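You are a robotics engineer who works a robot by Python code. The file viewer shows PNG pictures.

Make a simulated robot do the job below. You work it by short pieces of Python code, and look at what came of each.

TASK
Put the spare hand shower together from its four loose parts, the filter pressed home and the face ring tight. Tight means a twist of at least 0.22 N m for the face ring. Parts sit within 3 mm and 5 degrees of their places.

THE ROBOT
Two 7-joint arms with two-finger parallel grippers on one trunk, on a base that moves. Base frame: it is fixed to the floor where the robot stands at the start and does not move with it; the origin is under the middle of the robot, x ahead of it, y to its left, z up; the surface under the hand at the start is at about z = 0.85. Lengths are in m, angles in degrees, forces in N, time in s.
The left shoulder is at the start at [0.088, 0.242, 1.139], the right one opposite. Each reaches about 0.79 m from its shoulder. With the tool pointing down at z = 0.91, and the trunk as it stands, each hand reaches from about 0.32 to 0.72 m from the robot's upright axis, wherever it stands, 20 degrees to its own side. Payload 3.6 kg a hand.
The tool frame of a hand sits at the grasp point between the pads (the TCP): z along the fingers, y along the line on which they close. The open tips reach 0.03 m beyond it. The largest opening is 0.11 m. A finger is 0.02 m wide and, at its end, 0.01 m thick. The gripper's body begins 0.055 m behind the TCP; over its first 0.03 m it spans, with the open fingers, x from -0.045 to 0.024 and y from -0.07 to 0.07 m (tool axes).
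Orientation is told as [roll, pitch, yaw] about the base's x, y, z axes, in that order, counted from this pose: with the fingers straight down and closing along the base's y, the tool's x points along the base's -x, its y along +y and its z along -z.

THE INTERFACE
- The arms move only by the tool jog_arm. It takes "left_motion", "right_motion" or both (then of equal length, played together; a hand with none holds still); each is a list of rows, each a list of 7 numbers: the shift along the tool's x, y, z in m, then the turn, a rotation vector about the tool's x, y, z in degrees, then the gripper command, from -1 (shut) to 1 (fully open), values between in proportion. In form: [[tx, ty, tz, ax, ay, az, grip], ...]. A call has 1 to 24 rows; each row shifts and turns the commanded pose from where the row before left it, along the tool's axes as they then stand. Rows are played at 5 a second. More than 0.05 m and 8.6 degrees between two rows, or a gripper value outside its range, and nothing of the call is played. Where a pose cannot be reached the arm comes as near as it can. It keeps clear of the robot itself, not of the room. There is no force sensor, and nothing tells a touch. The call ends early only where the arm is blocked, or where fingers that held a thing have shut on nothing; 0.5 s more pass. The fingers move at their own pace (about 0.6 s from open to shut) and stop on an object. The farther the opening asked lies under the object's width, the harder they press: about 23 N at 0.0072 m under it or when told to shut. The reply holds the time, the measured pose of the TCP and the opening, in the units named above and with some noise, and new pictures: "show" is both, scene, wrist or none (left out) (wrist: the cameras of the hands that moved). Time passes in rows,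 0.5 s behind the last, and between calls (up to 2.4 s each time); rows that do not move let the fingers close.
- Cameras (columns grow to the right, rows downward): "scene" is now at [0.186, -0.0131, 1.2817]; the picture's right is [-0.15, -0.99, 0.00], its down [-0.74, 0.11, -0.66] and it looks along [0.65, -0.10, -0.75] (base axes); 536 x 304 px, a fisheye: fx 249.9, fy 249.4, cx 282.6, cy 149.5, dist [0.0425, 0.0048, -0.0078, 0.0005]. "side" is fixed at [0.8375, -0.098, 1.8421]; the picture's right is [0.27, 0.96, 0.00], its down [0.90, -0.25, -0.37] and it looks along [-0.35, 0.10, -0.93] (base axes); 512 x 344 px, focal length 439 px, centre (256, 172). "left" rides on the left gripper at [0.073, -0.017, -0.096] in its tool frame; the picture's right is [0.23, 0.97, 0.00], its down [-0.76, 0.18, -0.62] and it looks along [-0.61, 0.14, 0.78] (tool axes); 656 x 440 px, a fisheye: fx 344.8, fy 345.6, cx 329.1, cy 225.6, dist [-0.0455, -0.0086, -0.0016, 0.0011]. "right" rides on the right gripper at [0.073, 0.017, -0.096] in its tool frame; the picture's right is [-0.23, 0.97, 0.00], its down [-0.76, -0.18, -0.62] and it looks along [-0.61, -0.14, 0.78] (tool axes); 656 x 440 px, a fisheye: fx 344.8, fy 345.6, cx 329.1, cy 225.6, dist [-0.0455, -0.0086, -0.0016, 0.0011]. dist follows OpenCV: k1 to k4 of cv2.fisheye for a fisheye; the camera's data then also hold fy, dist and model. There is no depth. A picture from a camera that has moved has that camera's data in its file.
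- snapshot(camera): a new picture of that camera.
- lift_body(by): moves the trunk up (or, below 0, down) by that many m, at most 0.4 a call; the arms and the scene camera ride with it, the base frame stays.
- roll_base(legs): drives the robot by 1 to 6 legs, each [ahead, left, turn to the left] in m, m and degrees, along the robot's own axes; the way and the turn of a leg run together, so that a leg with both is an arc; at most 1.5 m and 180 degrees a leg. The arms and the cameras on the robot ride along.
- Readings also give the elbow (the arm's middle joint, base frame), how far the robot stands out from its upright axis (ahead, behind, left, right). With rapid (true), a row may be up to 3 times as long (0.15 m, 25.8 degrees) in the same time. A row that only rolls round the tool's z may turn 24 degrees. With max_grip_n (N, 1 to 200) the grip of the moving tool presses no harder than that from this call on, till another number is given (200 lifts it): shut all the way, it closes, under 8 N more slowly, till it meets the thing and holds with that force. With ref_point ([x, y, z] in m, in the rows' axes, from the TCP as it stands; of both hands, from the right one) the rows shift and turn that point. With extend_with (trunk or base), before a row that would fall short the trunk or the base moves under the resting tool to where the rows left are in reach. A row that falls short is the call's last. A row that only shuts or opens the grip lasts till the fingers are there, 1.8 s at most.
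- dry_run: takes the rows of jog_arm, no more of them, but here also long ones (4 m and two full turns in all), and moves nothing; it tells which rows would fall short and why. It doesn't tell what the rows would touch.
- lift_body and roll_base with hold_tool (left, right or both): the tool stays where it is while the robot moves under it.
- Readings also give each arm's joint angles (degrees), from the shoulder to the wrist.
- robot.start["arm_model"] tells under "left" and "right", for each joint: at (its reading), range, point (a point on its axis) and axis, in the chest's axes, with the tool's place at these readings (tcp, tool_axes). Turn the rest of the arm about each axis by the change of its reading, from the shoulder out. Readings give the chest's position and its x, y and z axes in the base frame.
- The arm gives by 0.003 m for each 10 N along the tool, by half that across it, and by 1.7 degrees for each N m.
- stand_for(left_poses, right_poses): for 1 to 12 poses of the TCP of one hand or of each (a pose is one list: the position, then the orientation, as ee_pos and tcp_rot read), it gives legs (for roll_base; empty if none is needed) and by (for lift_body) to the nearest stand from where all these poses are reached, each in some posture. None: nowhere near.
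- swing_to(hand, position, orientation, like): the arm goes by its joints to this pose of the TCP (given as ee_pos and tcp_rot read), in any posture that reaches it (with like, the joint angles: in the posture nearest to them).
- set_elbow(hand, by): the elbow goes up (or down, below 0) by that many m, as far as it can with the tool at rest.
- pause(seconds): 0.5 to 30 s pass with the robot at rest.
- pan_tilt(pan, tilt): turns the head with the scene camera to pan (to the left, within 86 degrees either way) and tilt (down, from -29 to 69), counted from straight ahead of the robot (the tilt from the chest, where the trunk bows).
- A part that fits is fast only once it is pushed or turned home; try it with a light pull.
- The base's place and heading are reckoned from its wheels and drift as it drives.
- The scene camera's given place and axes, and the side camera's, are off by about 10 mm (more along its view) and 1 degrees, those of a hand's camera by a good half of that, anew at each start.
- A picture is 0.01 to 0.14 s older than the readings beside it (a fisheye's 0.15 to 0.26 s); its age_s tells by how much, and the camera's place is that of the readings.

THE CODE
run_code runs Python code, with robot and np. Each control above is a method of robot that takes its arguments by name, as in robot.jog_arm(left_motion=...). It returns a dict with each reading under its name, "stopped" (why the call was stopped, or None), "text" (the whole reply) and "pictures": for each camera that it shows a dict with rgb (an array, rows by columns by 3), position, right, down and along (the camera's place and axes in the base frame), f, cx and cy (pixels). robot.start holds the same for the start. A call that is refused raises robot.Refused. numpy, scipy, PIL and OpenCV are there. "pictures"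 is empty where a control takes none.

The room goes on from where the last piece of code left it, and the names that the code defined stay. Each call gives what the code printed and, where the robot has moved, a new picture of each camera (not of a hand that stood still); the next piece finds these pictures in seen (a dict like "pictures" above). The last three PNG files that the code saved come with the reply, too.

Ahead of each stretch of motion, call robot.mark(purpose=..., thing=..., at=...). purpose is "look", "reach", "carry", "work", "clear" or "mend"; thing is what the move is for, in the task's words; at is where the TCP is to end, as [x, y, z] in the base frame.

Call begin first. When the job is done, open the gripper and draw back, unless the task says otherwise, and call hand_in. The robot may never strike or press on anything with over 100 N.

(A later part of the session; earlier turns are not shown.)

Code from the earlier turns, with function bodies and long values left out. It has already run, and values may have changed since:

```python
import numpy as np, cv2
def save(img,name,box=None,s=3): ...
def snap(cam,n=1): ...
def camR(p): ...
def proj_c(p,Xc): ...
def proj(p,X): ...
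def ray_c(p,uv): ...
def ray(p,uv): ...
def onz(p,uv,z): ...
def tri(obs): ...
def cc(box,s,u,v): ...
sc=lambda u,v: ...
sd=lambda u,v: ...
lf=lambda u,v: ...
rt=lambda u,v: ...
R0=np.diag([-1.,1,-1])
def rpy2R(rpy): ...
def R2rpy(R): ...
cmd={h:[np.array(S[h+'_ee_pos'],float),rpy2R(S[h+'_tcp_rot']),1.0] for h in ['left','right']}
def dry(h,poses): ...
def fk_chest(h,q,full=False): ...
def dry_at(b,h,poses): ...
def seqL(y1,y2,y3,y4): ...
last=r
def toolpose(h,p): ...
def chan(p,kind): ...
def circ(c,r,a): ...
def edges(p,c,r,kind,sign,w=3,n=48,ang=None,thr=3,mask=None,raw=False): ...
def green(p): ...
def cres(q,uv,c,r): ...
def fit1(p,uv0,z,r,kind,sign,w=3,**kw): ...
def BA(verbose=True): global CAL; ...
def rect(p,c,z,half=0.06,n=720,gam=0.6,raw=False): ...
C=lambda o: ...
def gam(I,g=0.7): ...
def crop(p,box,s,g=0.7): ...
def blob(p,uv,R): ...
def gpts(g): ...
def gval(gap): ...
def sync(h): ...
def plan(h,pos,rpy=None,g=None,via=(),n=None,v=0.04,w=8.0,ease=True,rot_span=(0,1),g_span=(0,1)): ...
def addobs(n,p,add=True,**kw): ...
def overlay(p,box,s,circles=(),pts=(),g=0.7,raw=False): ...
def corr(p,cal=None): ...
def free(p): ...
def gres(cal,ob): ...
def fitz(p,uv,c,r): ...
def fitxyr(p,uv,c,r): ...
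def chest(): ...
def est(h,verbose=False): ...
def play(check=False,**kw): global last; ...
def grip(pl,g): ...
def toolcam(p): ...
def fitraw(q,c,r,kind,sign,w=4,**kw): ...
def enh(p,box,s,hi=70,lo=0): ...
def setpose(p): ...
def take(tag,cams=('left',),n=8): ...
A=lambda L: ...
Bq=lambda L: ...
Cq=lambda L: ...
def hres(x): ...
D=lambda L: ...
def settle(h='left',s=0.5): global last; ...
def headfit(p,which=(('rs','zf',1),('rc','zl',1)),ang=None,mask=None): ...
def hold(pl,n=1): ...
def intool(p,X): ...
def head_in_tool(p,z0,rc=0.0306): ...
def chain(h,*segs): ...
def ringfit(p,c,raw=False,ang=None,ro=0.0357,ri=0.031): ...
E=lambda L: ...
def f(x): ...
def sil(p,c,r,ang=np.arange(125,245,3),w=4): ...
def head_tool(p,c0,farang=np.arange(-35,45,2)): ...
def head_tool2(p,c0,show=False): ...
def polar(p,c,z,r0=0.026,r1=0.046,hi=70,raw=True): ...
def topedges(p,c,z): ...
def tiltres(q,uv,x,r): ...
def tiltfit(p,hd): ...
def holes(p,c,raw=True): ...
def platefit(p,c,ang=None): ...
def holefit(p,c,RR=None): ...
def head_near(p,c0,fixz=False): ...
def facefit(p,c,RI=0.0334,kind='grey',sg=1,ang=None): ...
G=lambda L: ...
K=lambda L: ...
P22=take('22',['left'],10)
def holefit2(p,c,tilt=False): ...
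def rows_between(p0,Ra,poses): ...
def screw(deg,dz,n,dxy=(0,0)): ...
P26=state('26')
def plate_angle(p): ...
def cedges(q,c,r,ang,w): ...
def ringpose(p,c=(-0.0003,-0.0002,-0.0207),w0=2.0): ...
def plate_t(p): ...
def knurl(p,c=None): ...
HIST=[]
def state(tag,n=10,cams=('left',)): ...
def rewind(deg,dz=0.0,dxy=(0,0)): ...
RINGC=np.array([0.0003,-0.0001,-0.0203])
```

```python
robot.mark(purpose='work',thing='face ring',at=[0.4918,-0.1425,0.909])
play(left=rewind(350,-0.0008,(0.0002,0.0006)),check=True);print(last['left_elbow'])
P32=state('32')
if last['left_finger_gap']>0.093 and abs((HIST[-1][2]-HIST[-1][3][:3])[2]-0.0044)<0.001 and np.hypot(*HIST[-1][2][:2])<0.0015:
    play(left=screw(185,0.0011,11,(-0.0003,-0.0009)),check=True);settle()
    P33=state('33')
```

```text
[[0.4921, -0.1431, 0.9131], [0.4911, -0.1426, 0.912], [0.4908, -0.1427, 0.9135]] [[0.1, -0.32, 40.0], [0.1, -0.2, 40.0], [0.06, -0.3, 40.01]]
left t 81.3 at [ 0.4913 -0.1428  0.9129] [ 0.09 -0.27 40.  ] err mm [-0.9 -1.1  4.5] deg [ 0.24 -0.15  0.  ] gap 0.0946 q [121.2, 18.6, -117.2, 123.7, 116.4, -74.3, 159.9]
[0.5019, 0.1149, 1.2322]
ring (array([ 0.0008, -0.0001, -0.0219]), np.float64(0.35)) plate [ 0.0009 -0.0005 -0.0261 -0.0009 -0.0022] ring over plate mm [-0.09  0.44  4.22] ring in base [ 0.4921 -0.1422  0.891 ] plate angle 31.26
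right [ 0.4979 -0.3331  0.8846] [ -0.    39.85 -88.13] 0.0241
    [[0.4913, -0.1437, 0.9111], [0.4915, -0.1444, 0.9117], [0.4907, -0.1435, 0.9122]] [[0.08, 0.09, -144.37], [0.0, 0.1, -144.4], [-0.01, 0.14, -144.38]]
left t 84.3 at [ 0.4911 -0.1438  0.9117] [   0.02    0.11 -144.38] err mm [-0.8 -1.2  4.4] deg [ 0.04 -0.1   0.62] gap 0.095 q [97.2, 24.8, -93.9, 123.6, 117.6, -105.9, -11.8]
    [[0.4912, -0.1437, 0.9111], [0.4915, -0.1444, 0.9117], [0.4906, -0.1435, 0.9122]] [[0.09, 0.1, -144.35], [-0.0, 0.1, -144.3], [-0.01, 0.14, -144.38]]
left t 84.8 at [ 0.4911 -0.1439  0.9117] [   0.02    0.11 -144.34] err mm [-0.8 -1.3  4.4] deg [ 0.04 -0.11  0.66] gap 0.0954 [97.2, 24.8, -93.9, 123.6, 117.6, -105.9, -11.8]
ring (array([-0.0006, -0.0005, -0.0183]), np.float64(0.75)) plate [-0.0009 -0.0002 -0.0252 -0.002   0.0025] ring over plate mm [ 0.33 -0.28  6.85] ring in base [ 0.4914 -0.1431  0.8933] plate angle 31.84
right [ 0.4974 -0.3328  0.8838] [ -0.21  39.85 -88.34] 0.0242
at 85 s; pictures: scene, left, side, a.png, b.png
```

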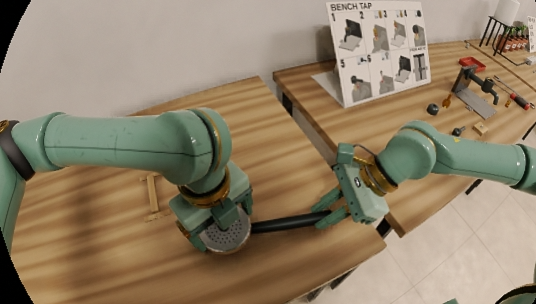

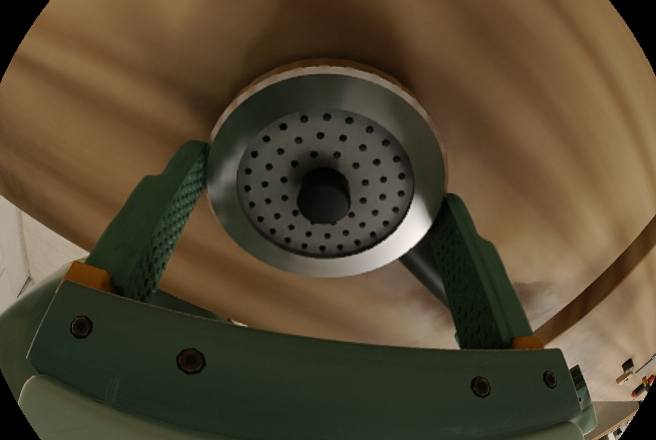

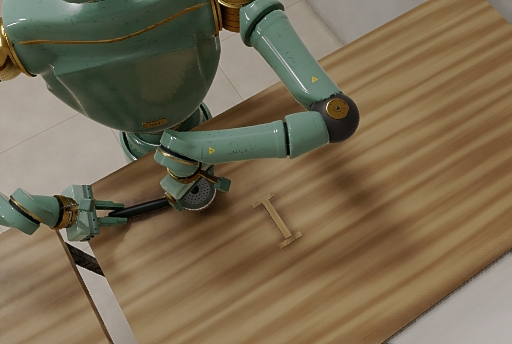

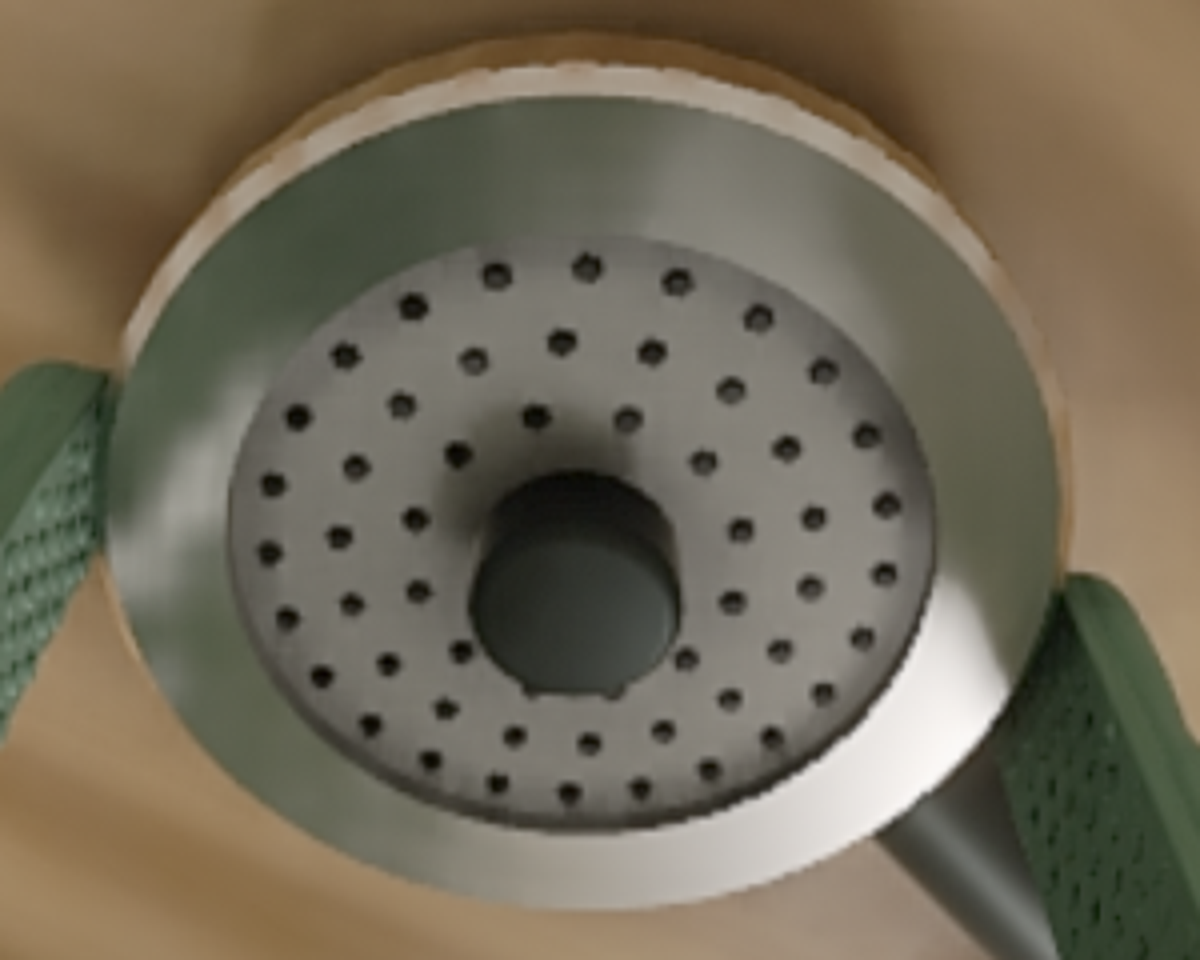

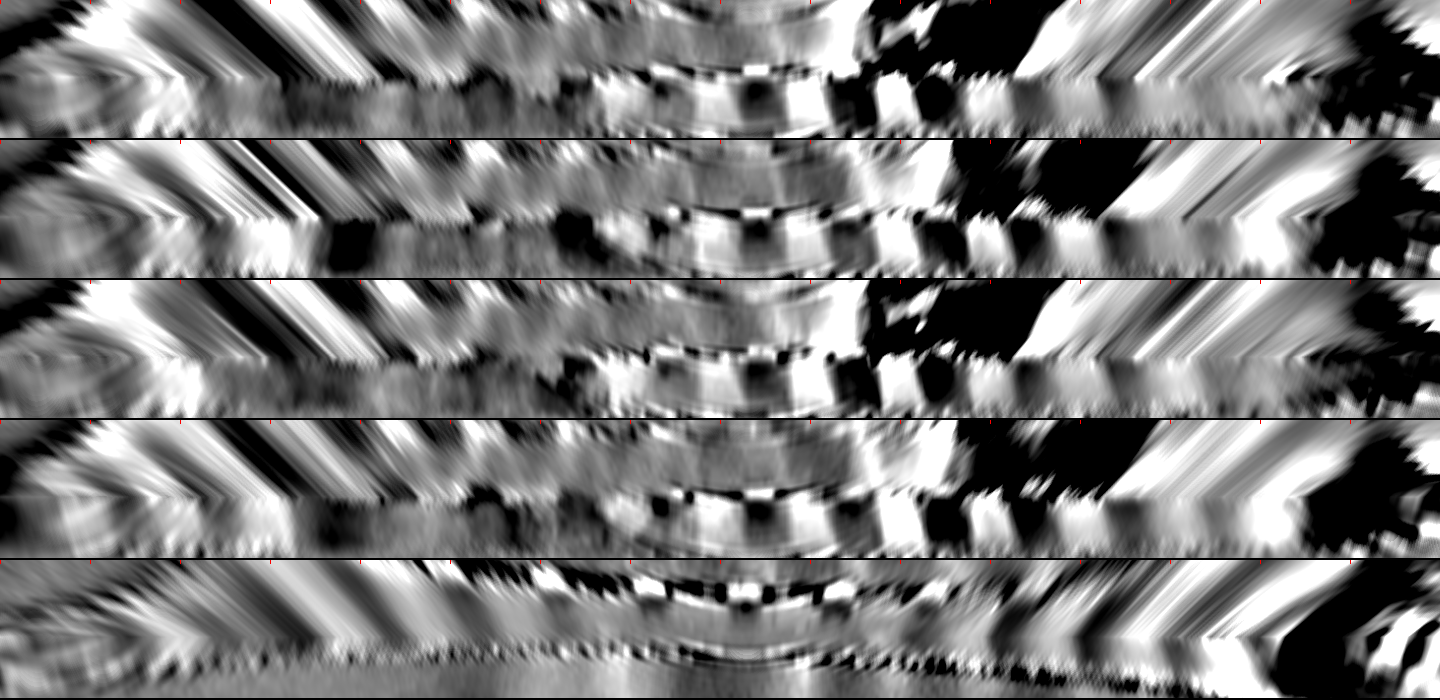

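```python
def state(tag,n=10,cams=('left',),PP=None):
    PP=PP or take(tag,cams,n);p=PP['left'];pt=plate_t(p);rp=ringpose(p,pt[:3]+[0,0,0.0033],2.5);t,R=p['tool']
    print('ring',rp,'plate',pt,'ring over plate mm',((rp[0]-pt[:3])*1e3).round(2),'ring in base',t+R@R0@rp[0],'plate angle',plate_angle(p))
    tr,Rr=est('right');print('right',tr,R2rpy(Rr).round(2),last['right_finger_gap'])
    HIST.append((tag,knurl(p,rp[0]),rp[0],pt))
    save(crop(p,(180,50,480,290),4,0.6),'a.png',None,1);save(np.vstack([h[1] for h in HIST[-5:]]),'b.png',None,1)
    return PP
HIST.pop();state('33',PP=P33);import os;os.remove('a.png')
```

```text
ring (array([-0.002 ,  0.    , -0.0213]), np.float64(0.46)) plate [-0.0009 -0.0002 -0.0252 -0.002   0.0025] ring over plate mm [-1.01  0.21  3.83] ring in base [ 0.4928 -0.1427  0.8903] plate angle 31.84
right [ 0.4974 -0.3328  0.8838] [ -0.21  39.85 -88.34] 0.0242
at 85 s; pictures: b.png
```

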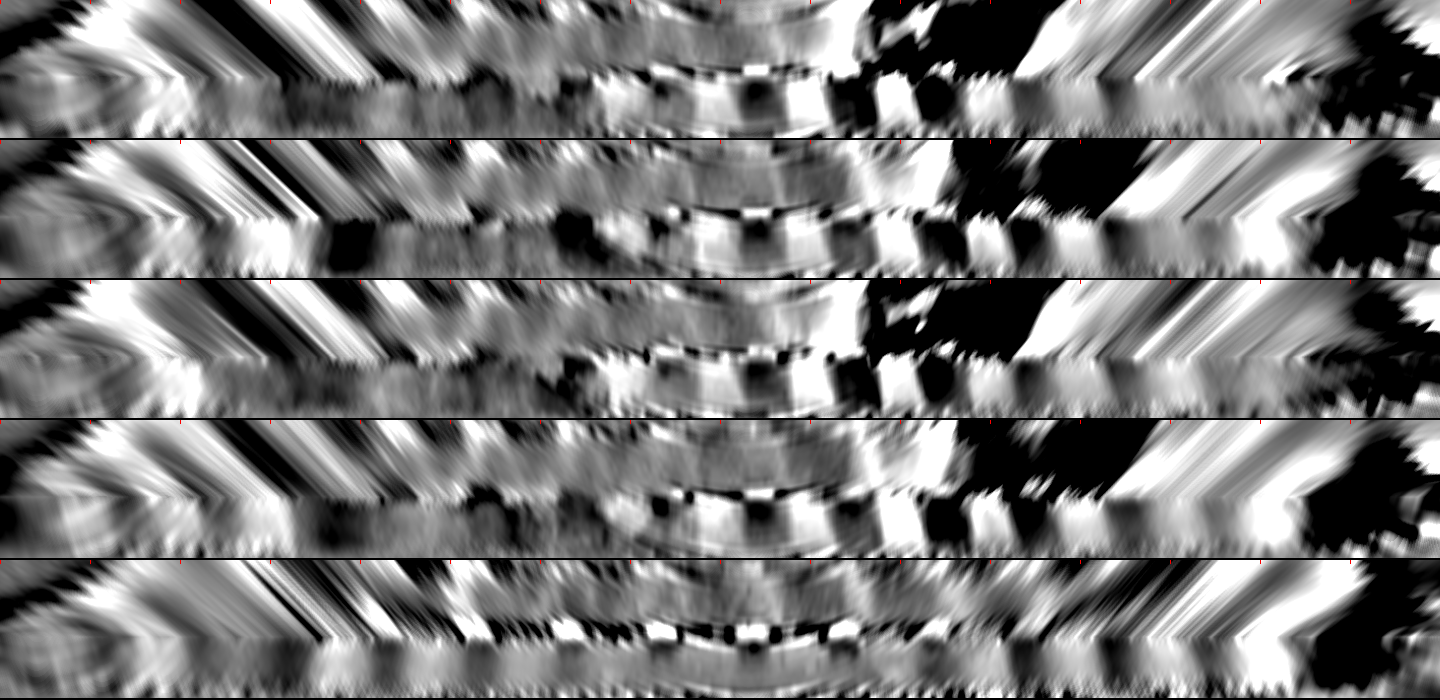

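```python
play(left=screw(14,0.0,2));settle()
P34=state('34')
```

```text
[[0.4901, -0.1441, 0.9107], [0.4912, -0.1442, 0.9112], [0.4905, -0.1432, 0.9113]] [[0.05, -0.1, -158.81], [0.1, 0.0, -158.7], [-0.02, 0.03, -158.78]]
left t 85.8 at [ 0.4906 -0.1438  0.9111] [   0.05   -0.02 -158.76] err mm [-1.3 -1.2  3.8] deg [-0.05  0.01  0.24] gap 0.0944 q [94.6, 25.0, -91.5, 123.6, 118.0, -109.1, -25.0]
    [[0.4897, -0.144, 0.9109], [0.4904, -0.1442, 0.9113], [0.4904, -0.1433, 0.9113]] [[0.09, -0.1, -158.71], [0.1, -0.1, -158.7], [0.04, 0.11, -158.68]]
left t 86.3 at [ 0.4901 -0.1438  0.9112] [   0.08   -0.03 -158.7 ] err mm [-1.8 -1.2  3.9] deg [-0.08  0.    0.3 ] gap 0.0943 [94.6, 25.0, -91.5, 123.7, 117.9, -109.1, -24.8]
ring (array([-0.0019,  0.    , -0.0211]), np.float64(0.45)) plate [-0.001  -0.     -0.0247 -0.004   0.0016] ring over plate mm [-0.93  0.05  3.54] ring in base [ 0.4919 -0.1432  0.89  ] plate angle 32.22
right [ 0.4979 -0.3332  0.8843] [ -0.07  39.87 -88.  ] 0.0242
at 86 s; pictures: scene, left, side, a.png, b.png
```

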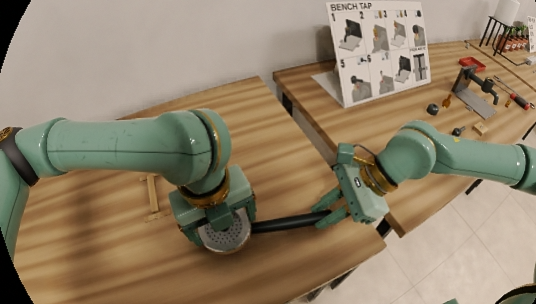

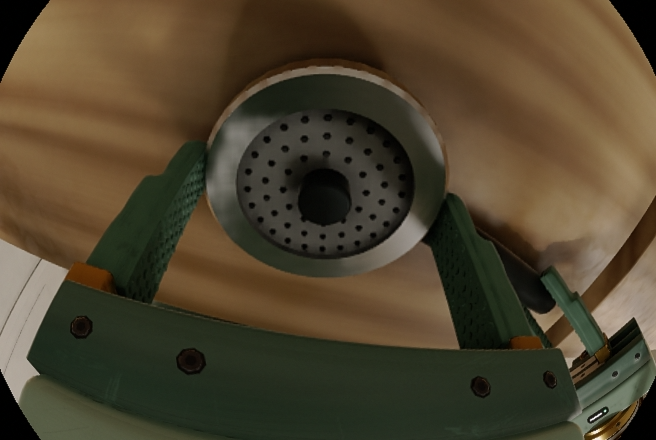

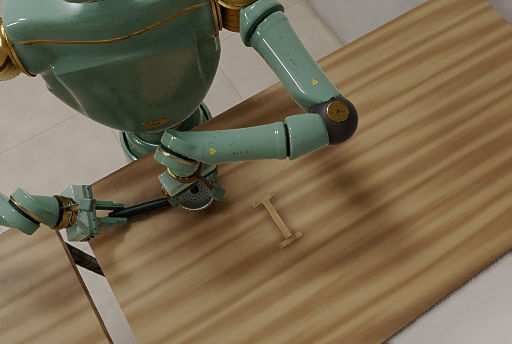

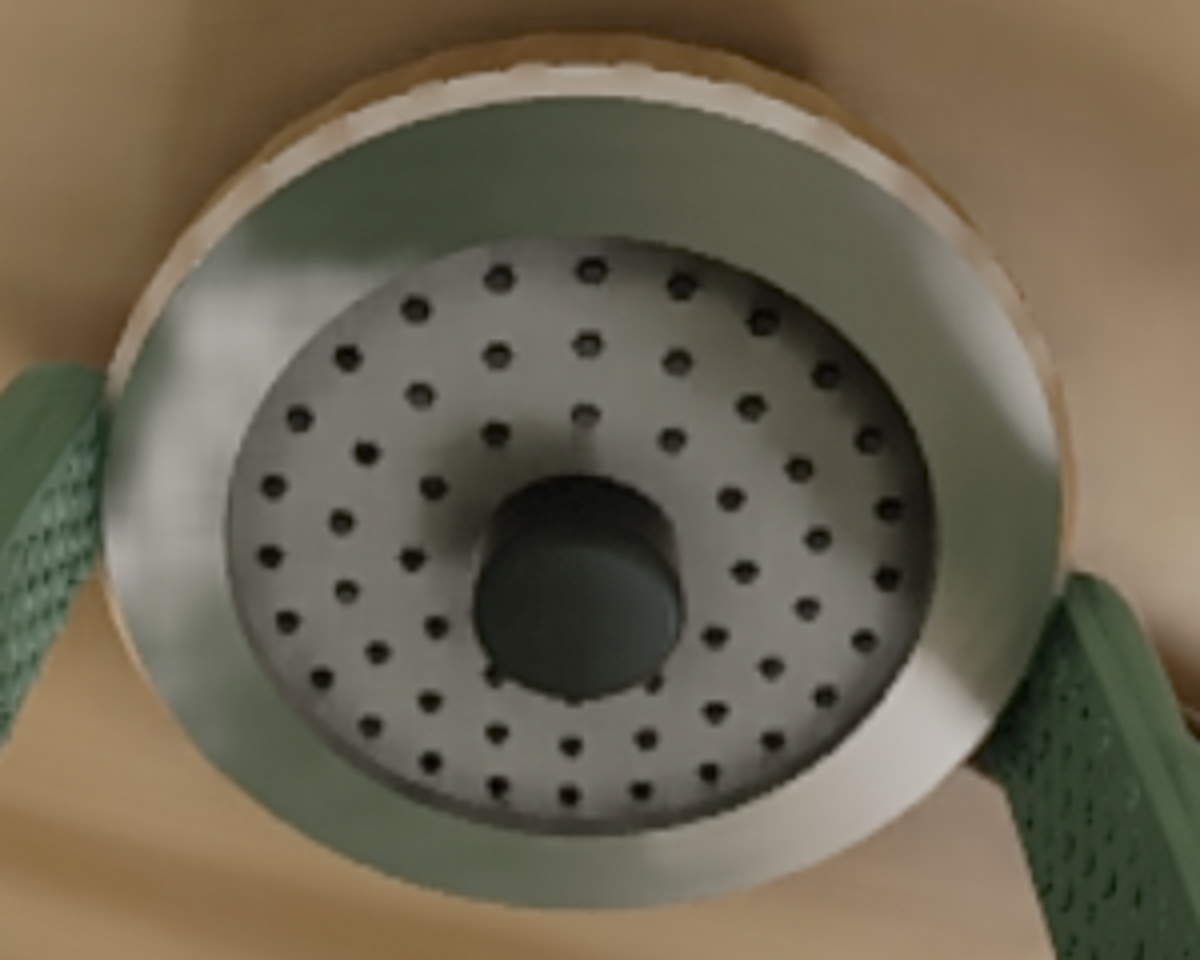

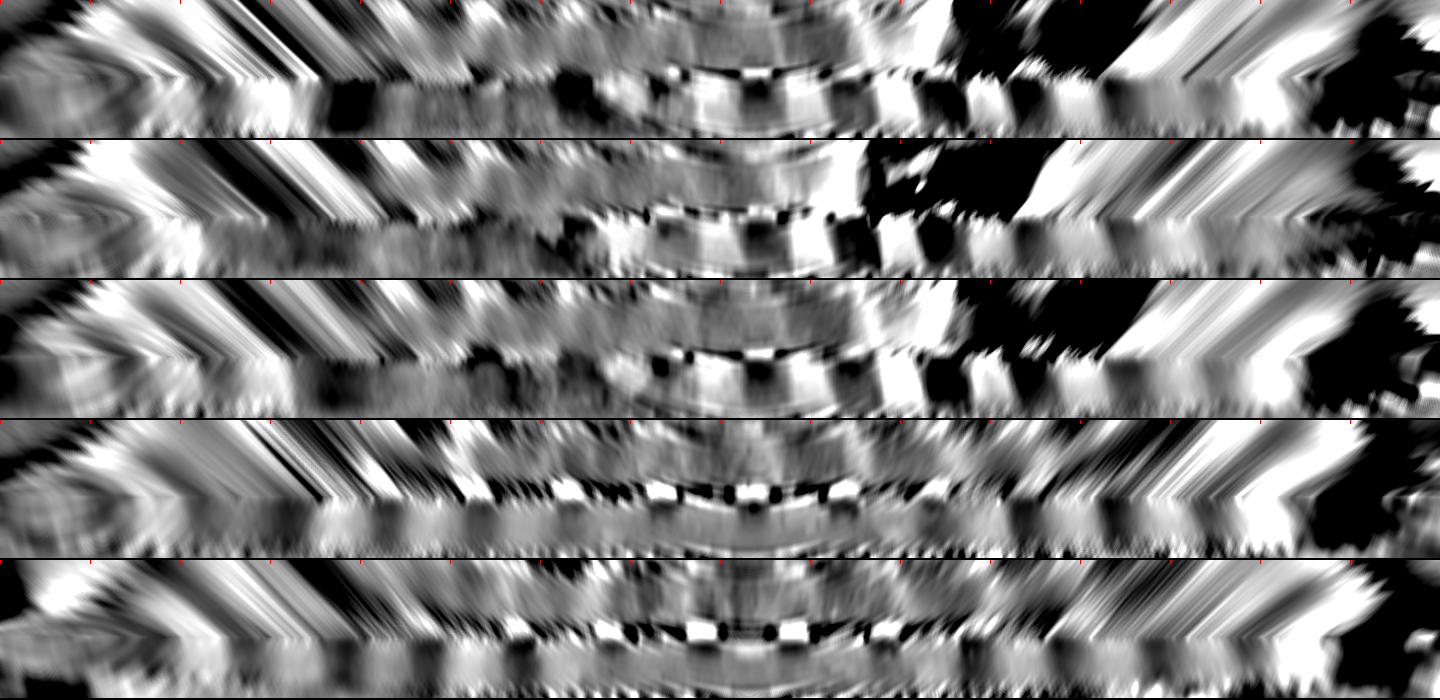

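```python
def knurl_phase(im):
    v=im[62:82,480:1000,0].astype(float).mean(0);x=np.arange(480,1000)/9.0;v-=v.mean()
    return np.degrees(np.angle((v*np.hanning(len(v))*np.exp(1j*np.radians(x*36))).sum()))/36%10
def ring_vs_plate(PP,im):
    yaw=R2rpy(PP['left']['tool'][1])[2];k=knurl_phase(im);return round(k,2),round((k+yaw-plate_angle(PP['left']))%10,2)
print(ring_vs_plate(P33,HIST[-2][1]),ring_vs_plate(P34,HIST[-1][1]))
play(left=[tuple(cmd['left'])]*2+screw(1.5,0.0,1),max_grip_n=15);settle()
P35=state('35');os.remove('a.png');print(ring_vs_plate(P35,HIST[-1][1]))
```

```text
(np.float64(3.71), np.float64(7.53)) (np.float64(7.69), np.float64(6.78))
    [[0.4905, -0.1432, 0.911], [0.4923, -0.1436, 0.9114], [0.4911, -0.1432, 0.9112]] [[0.08, 0.08, -159.82], [0.0, 0.1, -159.8], [0.02, 0.18, -159.77]]
left t 87.2 at [ 0.4913 -0.1433  0.9112] [   0.03    0.12 -159.8 ] err mm [-0.6 -0.7  3.9] deg [ 0.01 -0.12  0.7 ] gap 0.0943 q [94.5, 25.0, -91.4, 123.6, 117.9, -109.3, -25.9]
    [[0.4904, -0.1432, 0.911], [0.4922, -0.1436, 0.9114], [0.4906, -0.1432, 0.9113]] [[0.08, 0.08, -159.82], [0.0, 0.1, -159.8], [0.03, 0.18, -159.87]]
left t 87.7 at [ 0.4911 -0.1433  0.9112] [   0.04    0.12 -159.83] err mm [-0.8 -0.7  3.9] deg [ 0.   -0.12  0.67] gap 0.0942 [94.5, 25.0, -91.4, 123.7, 117.9, -109.3, -25.9]
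ring (array([-0.0025,  0.    , -0.021 ]), np.float64(0.38)) plate [-0.0016  0.0001 -0.0247 -0.0043  0.0012] ring over plate mm [-0.99 -0.02  3.67] ring in base [ 0.4935 -0.1425  0.8902] plate angle 31.87
right [ 0.498  -0.3332  0.8842] [ -0.17  39.82 -88.46] 0.0242
(np.float64(8.41), np.float64(6.71))
at 88 s; pictures: scene, side, b.png
```

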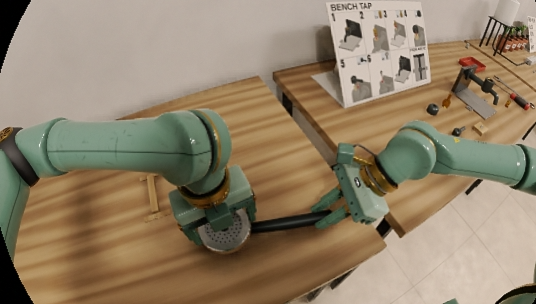

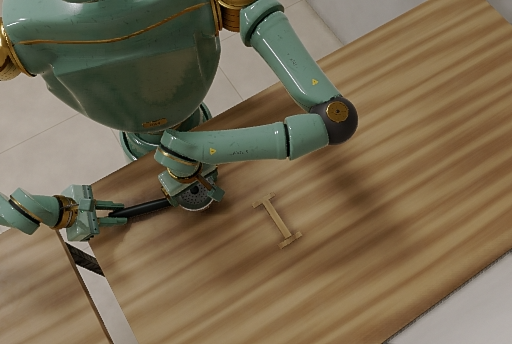

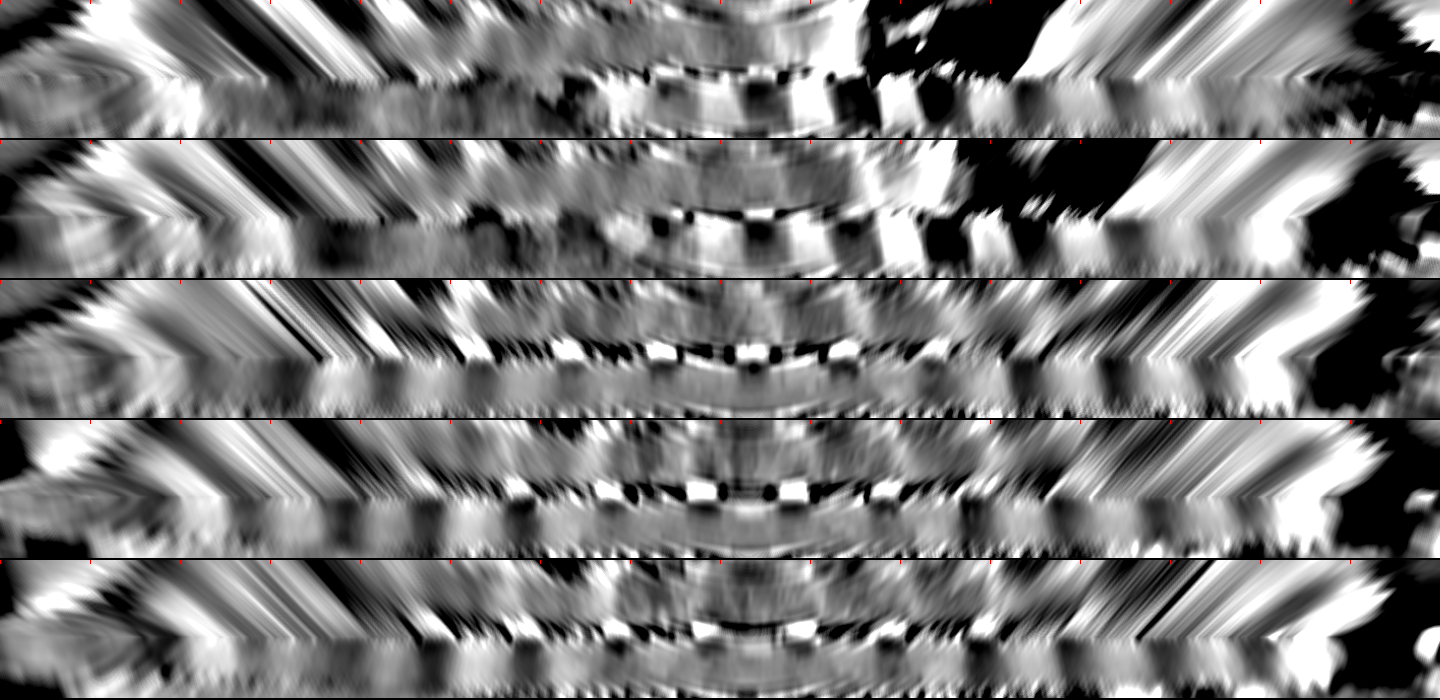

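```python
play(left=screw(3.0,0.0,2));settle()
P36=state('36');os.remove('a.png');print(ring_vs_plate(P36,HIST[-1][1]))
```

```text
[[0.4915, -0.144, 0.9115], [0.492, -0.1437, 0.9115], [0.4909, -0.1436, 0.9113]] [[0.13, 0.15, -162.25], [0.0, 0.2, -162.2], [0.15, 0.25, -162.19]]
left t 88.4 at [ 0.4915 -0.1438  0.9114] [   0.09    0.2  -162.22] err mm [-0.4 -1.2  4.1] deg [-0.03 -0.22  1.28] gap 0.0943 q [94.2, 25.0, -91.1, 123.7, 117.8, -109.6, -28.1]
    [[0.4914, -0.1439, 0.9114], [0.492, -0.1437, 0.9115], [0.4909, -0.1436, 0.9112]] [[0.13, 0.15, -162.37], [0.1, 0.2, -162.3], [0.15, 0.25, -162.29]]
left t 88.9 at [ 0.4914 -0.1437  0.9114] [   0.13    0.2  -162.32] err mm [-0.5 -1.1  4.1] deg [-0.06 -0.23  1.18] gap 0.0941 [94.2, 25.0, -91.1, 123.7, 117.8, -109.6, -28.2]
ring (array([-0.0032, -0.0001, -0.0211]), np.float64(0.4)) plate [-0.0021 -0.0001 -0.0249 -0.0028  0.0004] ring over plate mm [-1.07 -0.02  3.81] ring in base [ 0.4946 -0.1427  0.8903] plate angle 31.58
right [ 0.4977 -0.333   0.8841] [ -0.17  39.84 -88.72] 0.0242
(np.float64(0.62), np.float64(6.72))
at 89 s; pictures: scene, side, b.png
```

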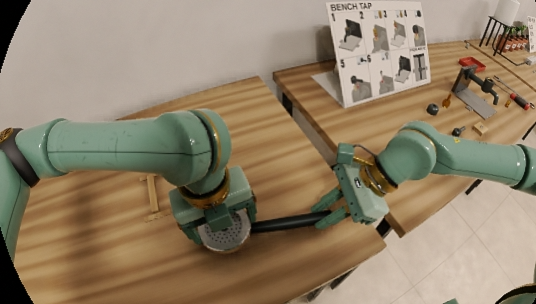

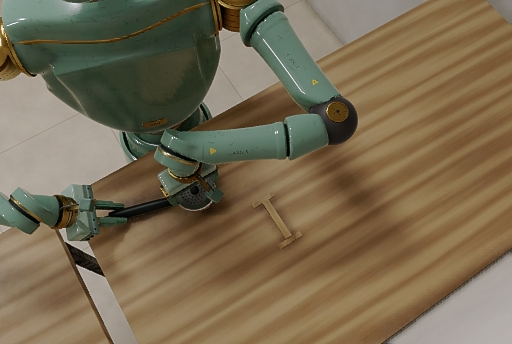

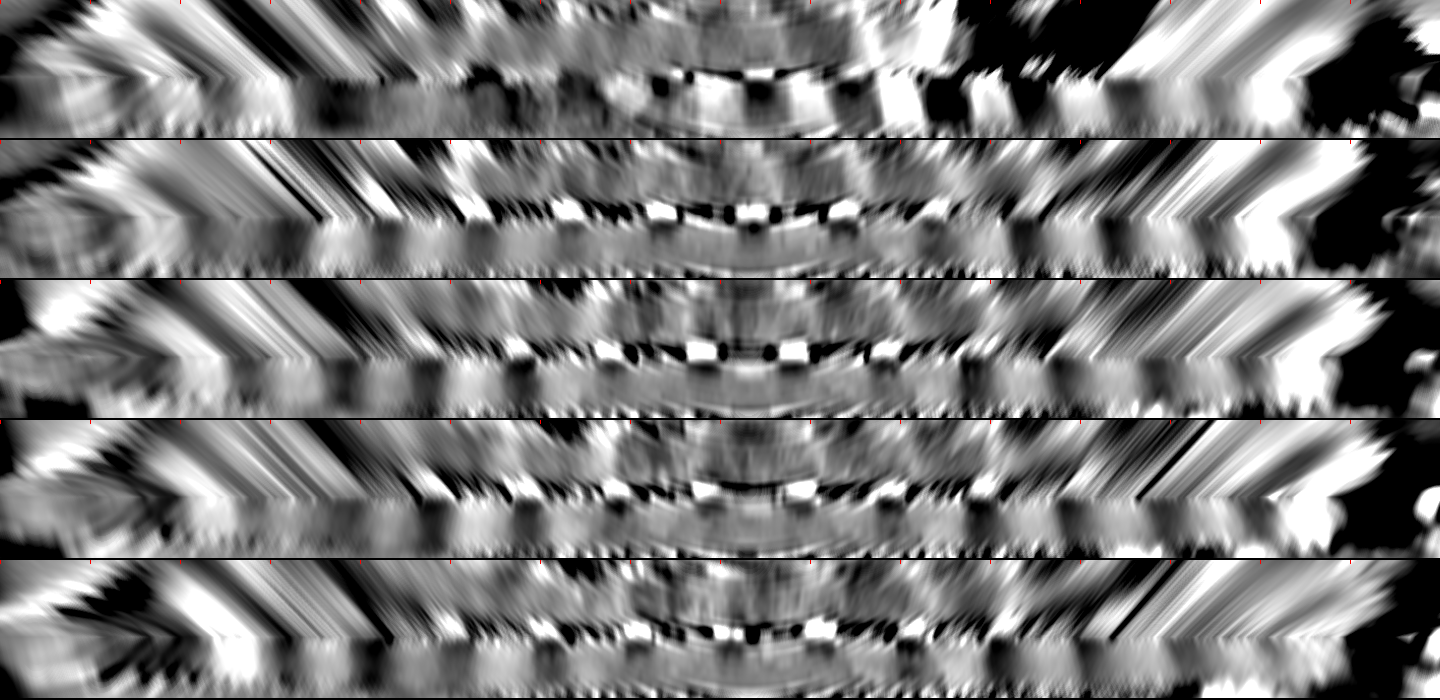

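```python
robot.mark(purpose='clear',thing='face ring',at=[0.4915,-0.1435,0.911])
play(left=plan('left',cmd['left'][0],g=1.0,n=1),max_grip_n=200);settle()
P37=state('37',n=14);print(ring_vs_plate(P37,HIST[-1][1]))
save(np.vstack([crop(PP['left'],(240,215,410,285),8,0.6) for PP in (P22,P37)]),'b.png',None,1)
```

```text
[[0.489, -0.1436, 0.911], [0.4912, -0.1434, 0.9107], [0.4903, -0.1435, 0.9113]] [[0.09, 0.15, -163.32], [0.2, 0.2, -163.2], [0.1, 0.23, -163.28]]
left t 89.5 at [ 0.4902 -0.1435  0.911 ] [   0.13    0.19 -163.27] err mm [-1.7 -0.9  3.7] deg [-0.07 -0.22  0.23] gap 0.1099 q [94.1, 25.0, -91.0, 123.8, 117.9, -109.8, -29.0]
    [[0.4893, -0.1437, 0.9111], [0.4915, -0.1434, 0.9108], [0.4903, -0.1435, 0.9113]] [[0.11, 0.17, -163.35], [0.2, 0.2, -163.2], [0.1, 0.23, -163.38]]
left t 90.0 at [ 0.4904 -0.1435  0.9111] [   0.14    0.2  -163.31] err mm [-1.5 -0.9  3.8] deg [-0.07 -0.23  0.19] gap 0.1099 [94.1, 25.0, -91.0, 123.8, 117.9, -109.8, -29.1]
ring (array([-0.002 , -0.0001, -0.0211]), np.float64(0.43)) plate [-0.0011 -0.0001 -0.0247 -0.0045 -0.0007] ring over plate mm [-0.92 -0.    3.53] ring in base [ 0.4924 -0.1429  0.8899] plate angle 32.17
right [ 0.498  -0.3332  0.884 ] [ -0.08  39.89 -88.15] 0.0242
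(np.float64(2.21), np.float64(6.73))
at 90 s; pictures: scene, left, side, a.png, b.png
```

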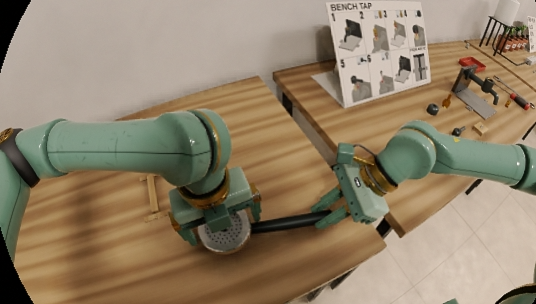

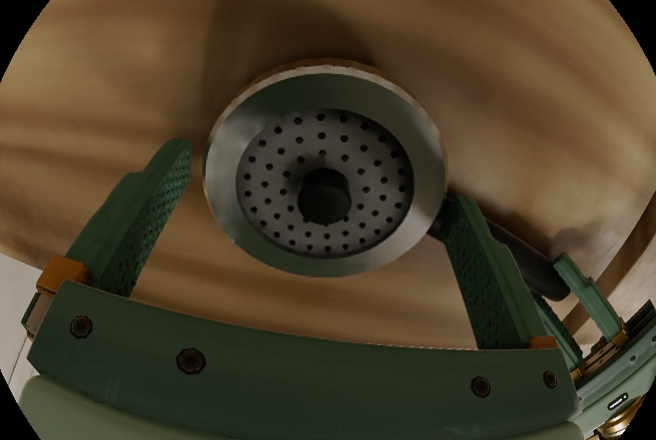

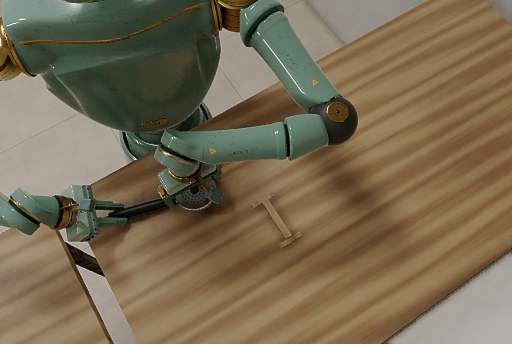

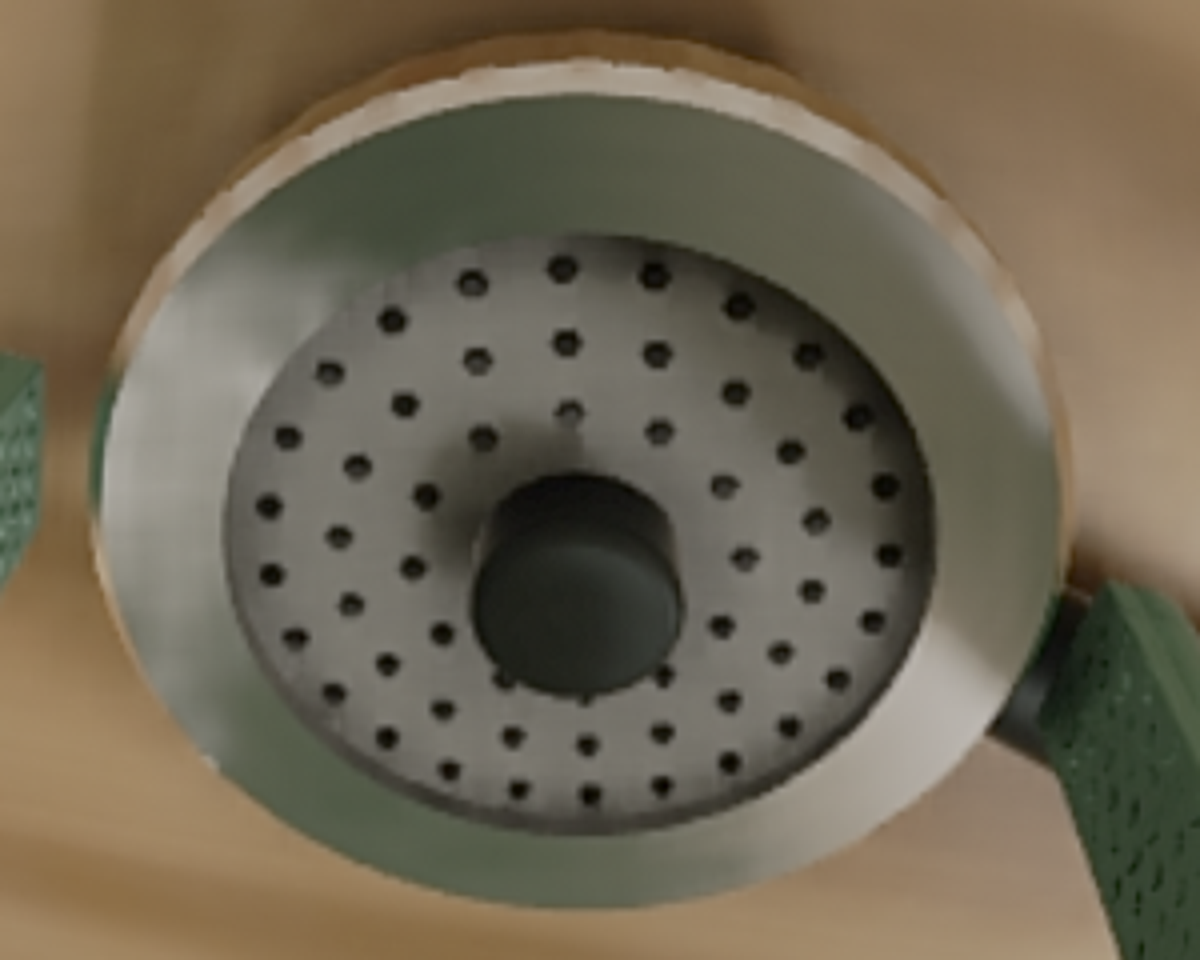

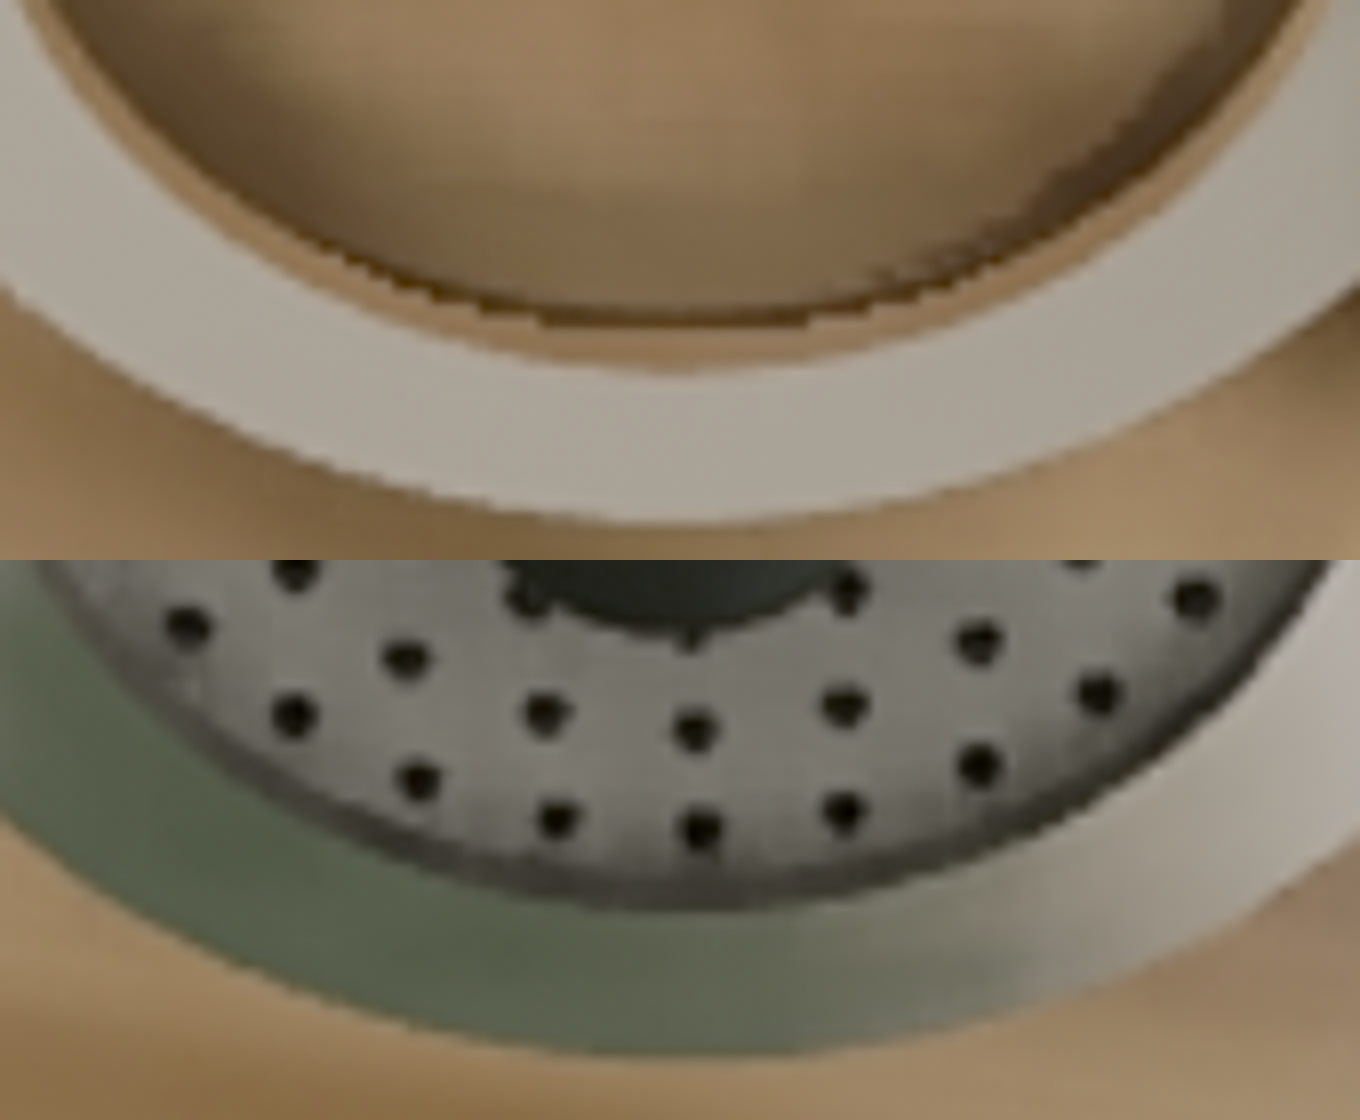

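```python
robot.mark(purpose='clear',thing='hand shower',at=[0.51,-0.03,1.04])
pr=chain('right',dict(pos=cmd['right'][0],g=gval(0.055),n=1),dict(pos=[0.502,-0.40,1.02],via=[[0.498,-0.345,0.95]],g=1.0,n=6))
pl=plan('left',[0.51,-0.03,1.04],via=[[0.4919,-0.1426,0.99],[0.4919,-0.1426,1.01]],n=7)
play(left=pl,right=pr,check=True);settle()
P38=take('38',['scene','side','left'],10)
save(np.hstack([enh(P38['scene'],(190,197,260,267),10,200),enh(P38['side'],(170,163,220,213),14,200)]),'a.png',None,1)
```

```text
[[0.5072, -0.0317, 1.043], [0.507, -0.0304, 1.0432], [0.5072, -0.0307, 1.0435]] [[0.21, 0.14, -163.38], [0.3, 0.2, -163.2], [0.22, 0.26, -163.31]]
left t 91.7 at [ 0.5071 -0.0309  1.0432] [   0.25    0.2  -163.3 ] err mm [-2.9 -0.9  3.2] deg [-0.18 -0.26  0.2 ] gap 0.1099 q [112.0, 46.9, -82.5, 127.9, 146.4, -120.2, -39.8]
    [[0.5033, -0.3994, 1.0205], [0.5022, -0.3982, 1.0207], [0.5025, -0.3986, 1.0206]] [[0.04, 39.74, -87.85], [0.1, 39.9, -87.9], [0.2, 39.9, -87.8]]
right t 91.7 at [ 0.5026 -0.3987  1.0206] [  0.11  39.85 -87.85] err mm [0.6 1.3 0.6] deg [-0.15 -0.09  0.18] gap 0.11 q [86.6, 74.8, -68.3, 130.4, -85.3, 78.8, -62.8]
    [[0.5072, -0.0311, 1.0422], [0.5072, -0.0308, 1.0429], [0.5073, -0.0314, 1.0431]] [[0.12, 0.14, -163.27], [0.2, 0.2, -163.2], [0.13, 0.2, -163.3]]
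left t 92.2 at [ 0.5072 -0.0311  1.0427] [   0.15    0.18 -163.26] err mm [-2.8 -1.1  2.7] deg [-0.09 -0.22  0.24] gap 0.1099 [112.0, 46.7, -82.6, 127.8, 146.4, -120.2, -39.7]
at 92 s; pictures: scene, right, left, side, a.png
```

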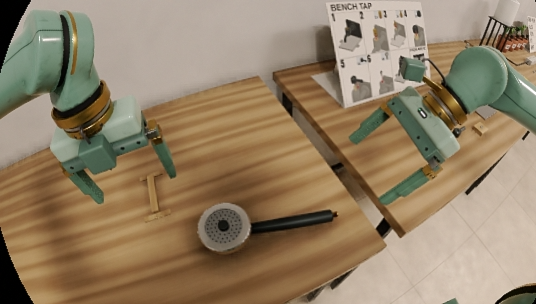

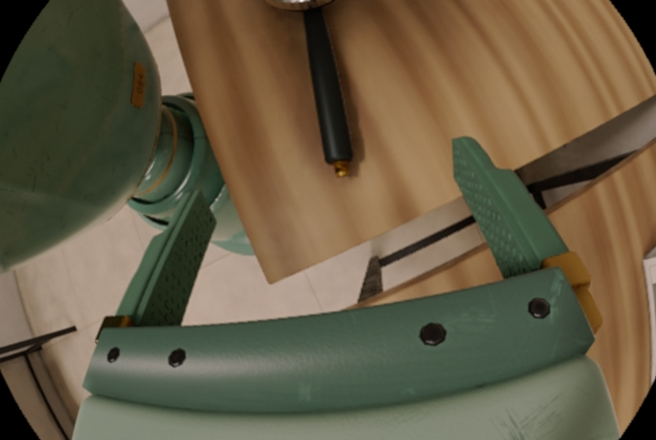

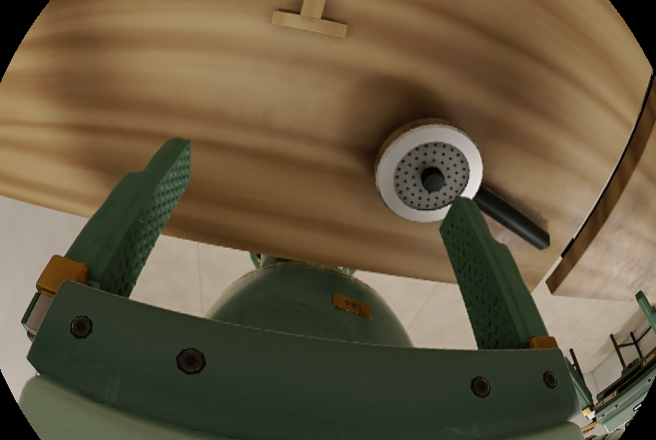

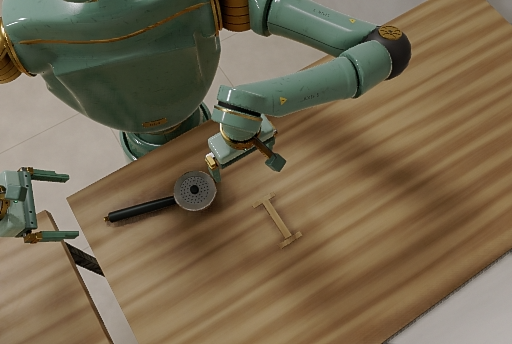

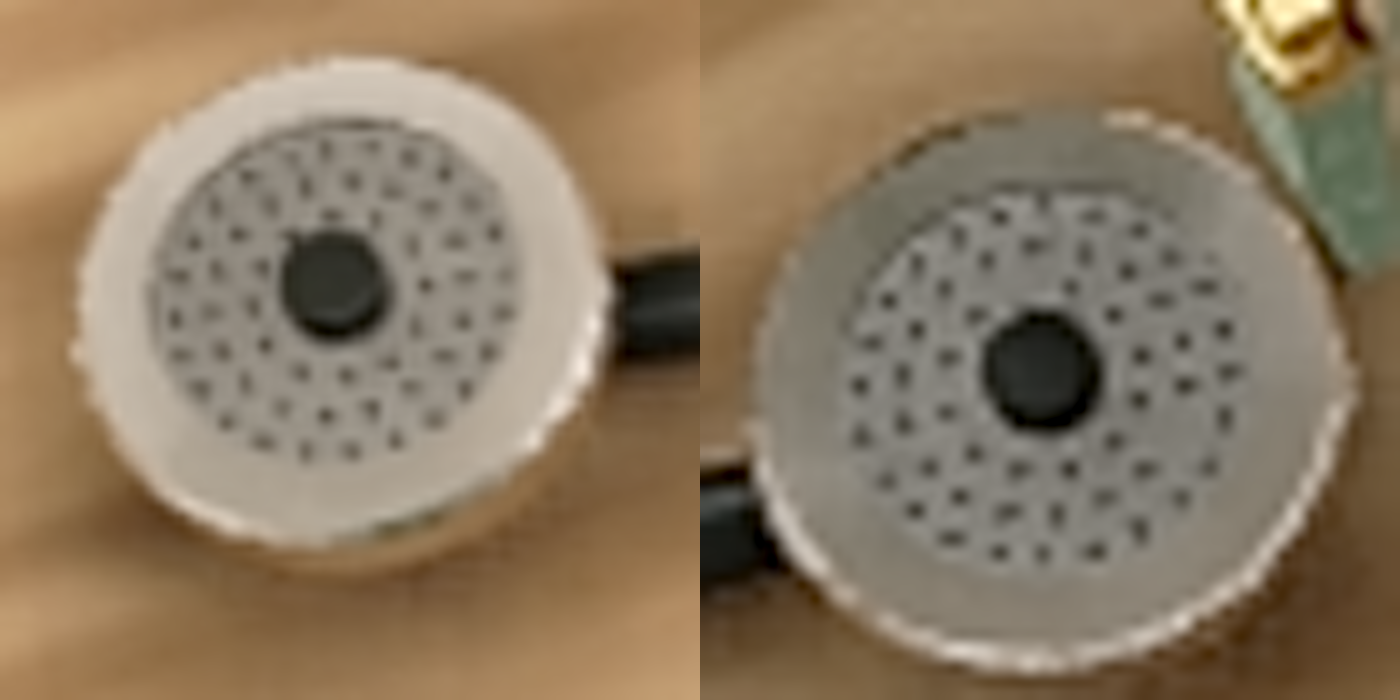

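Request:
hand_in()

```text
Handed in.
```

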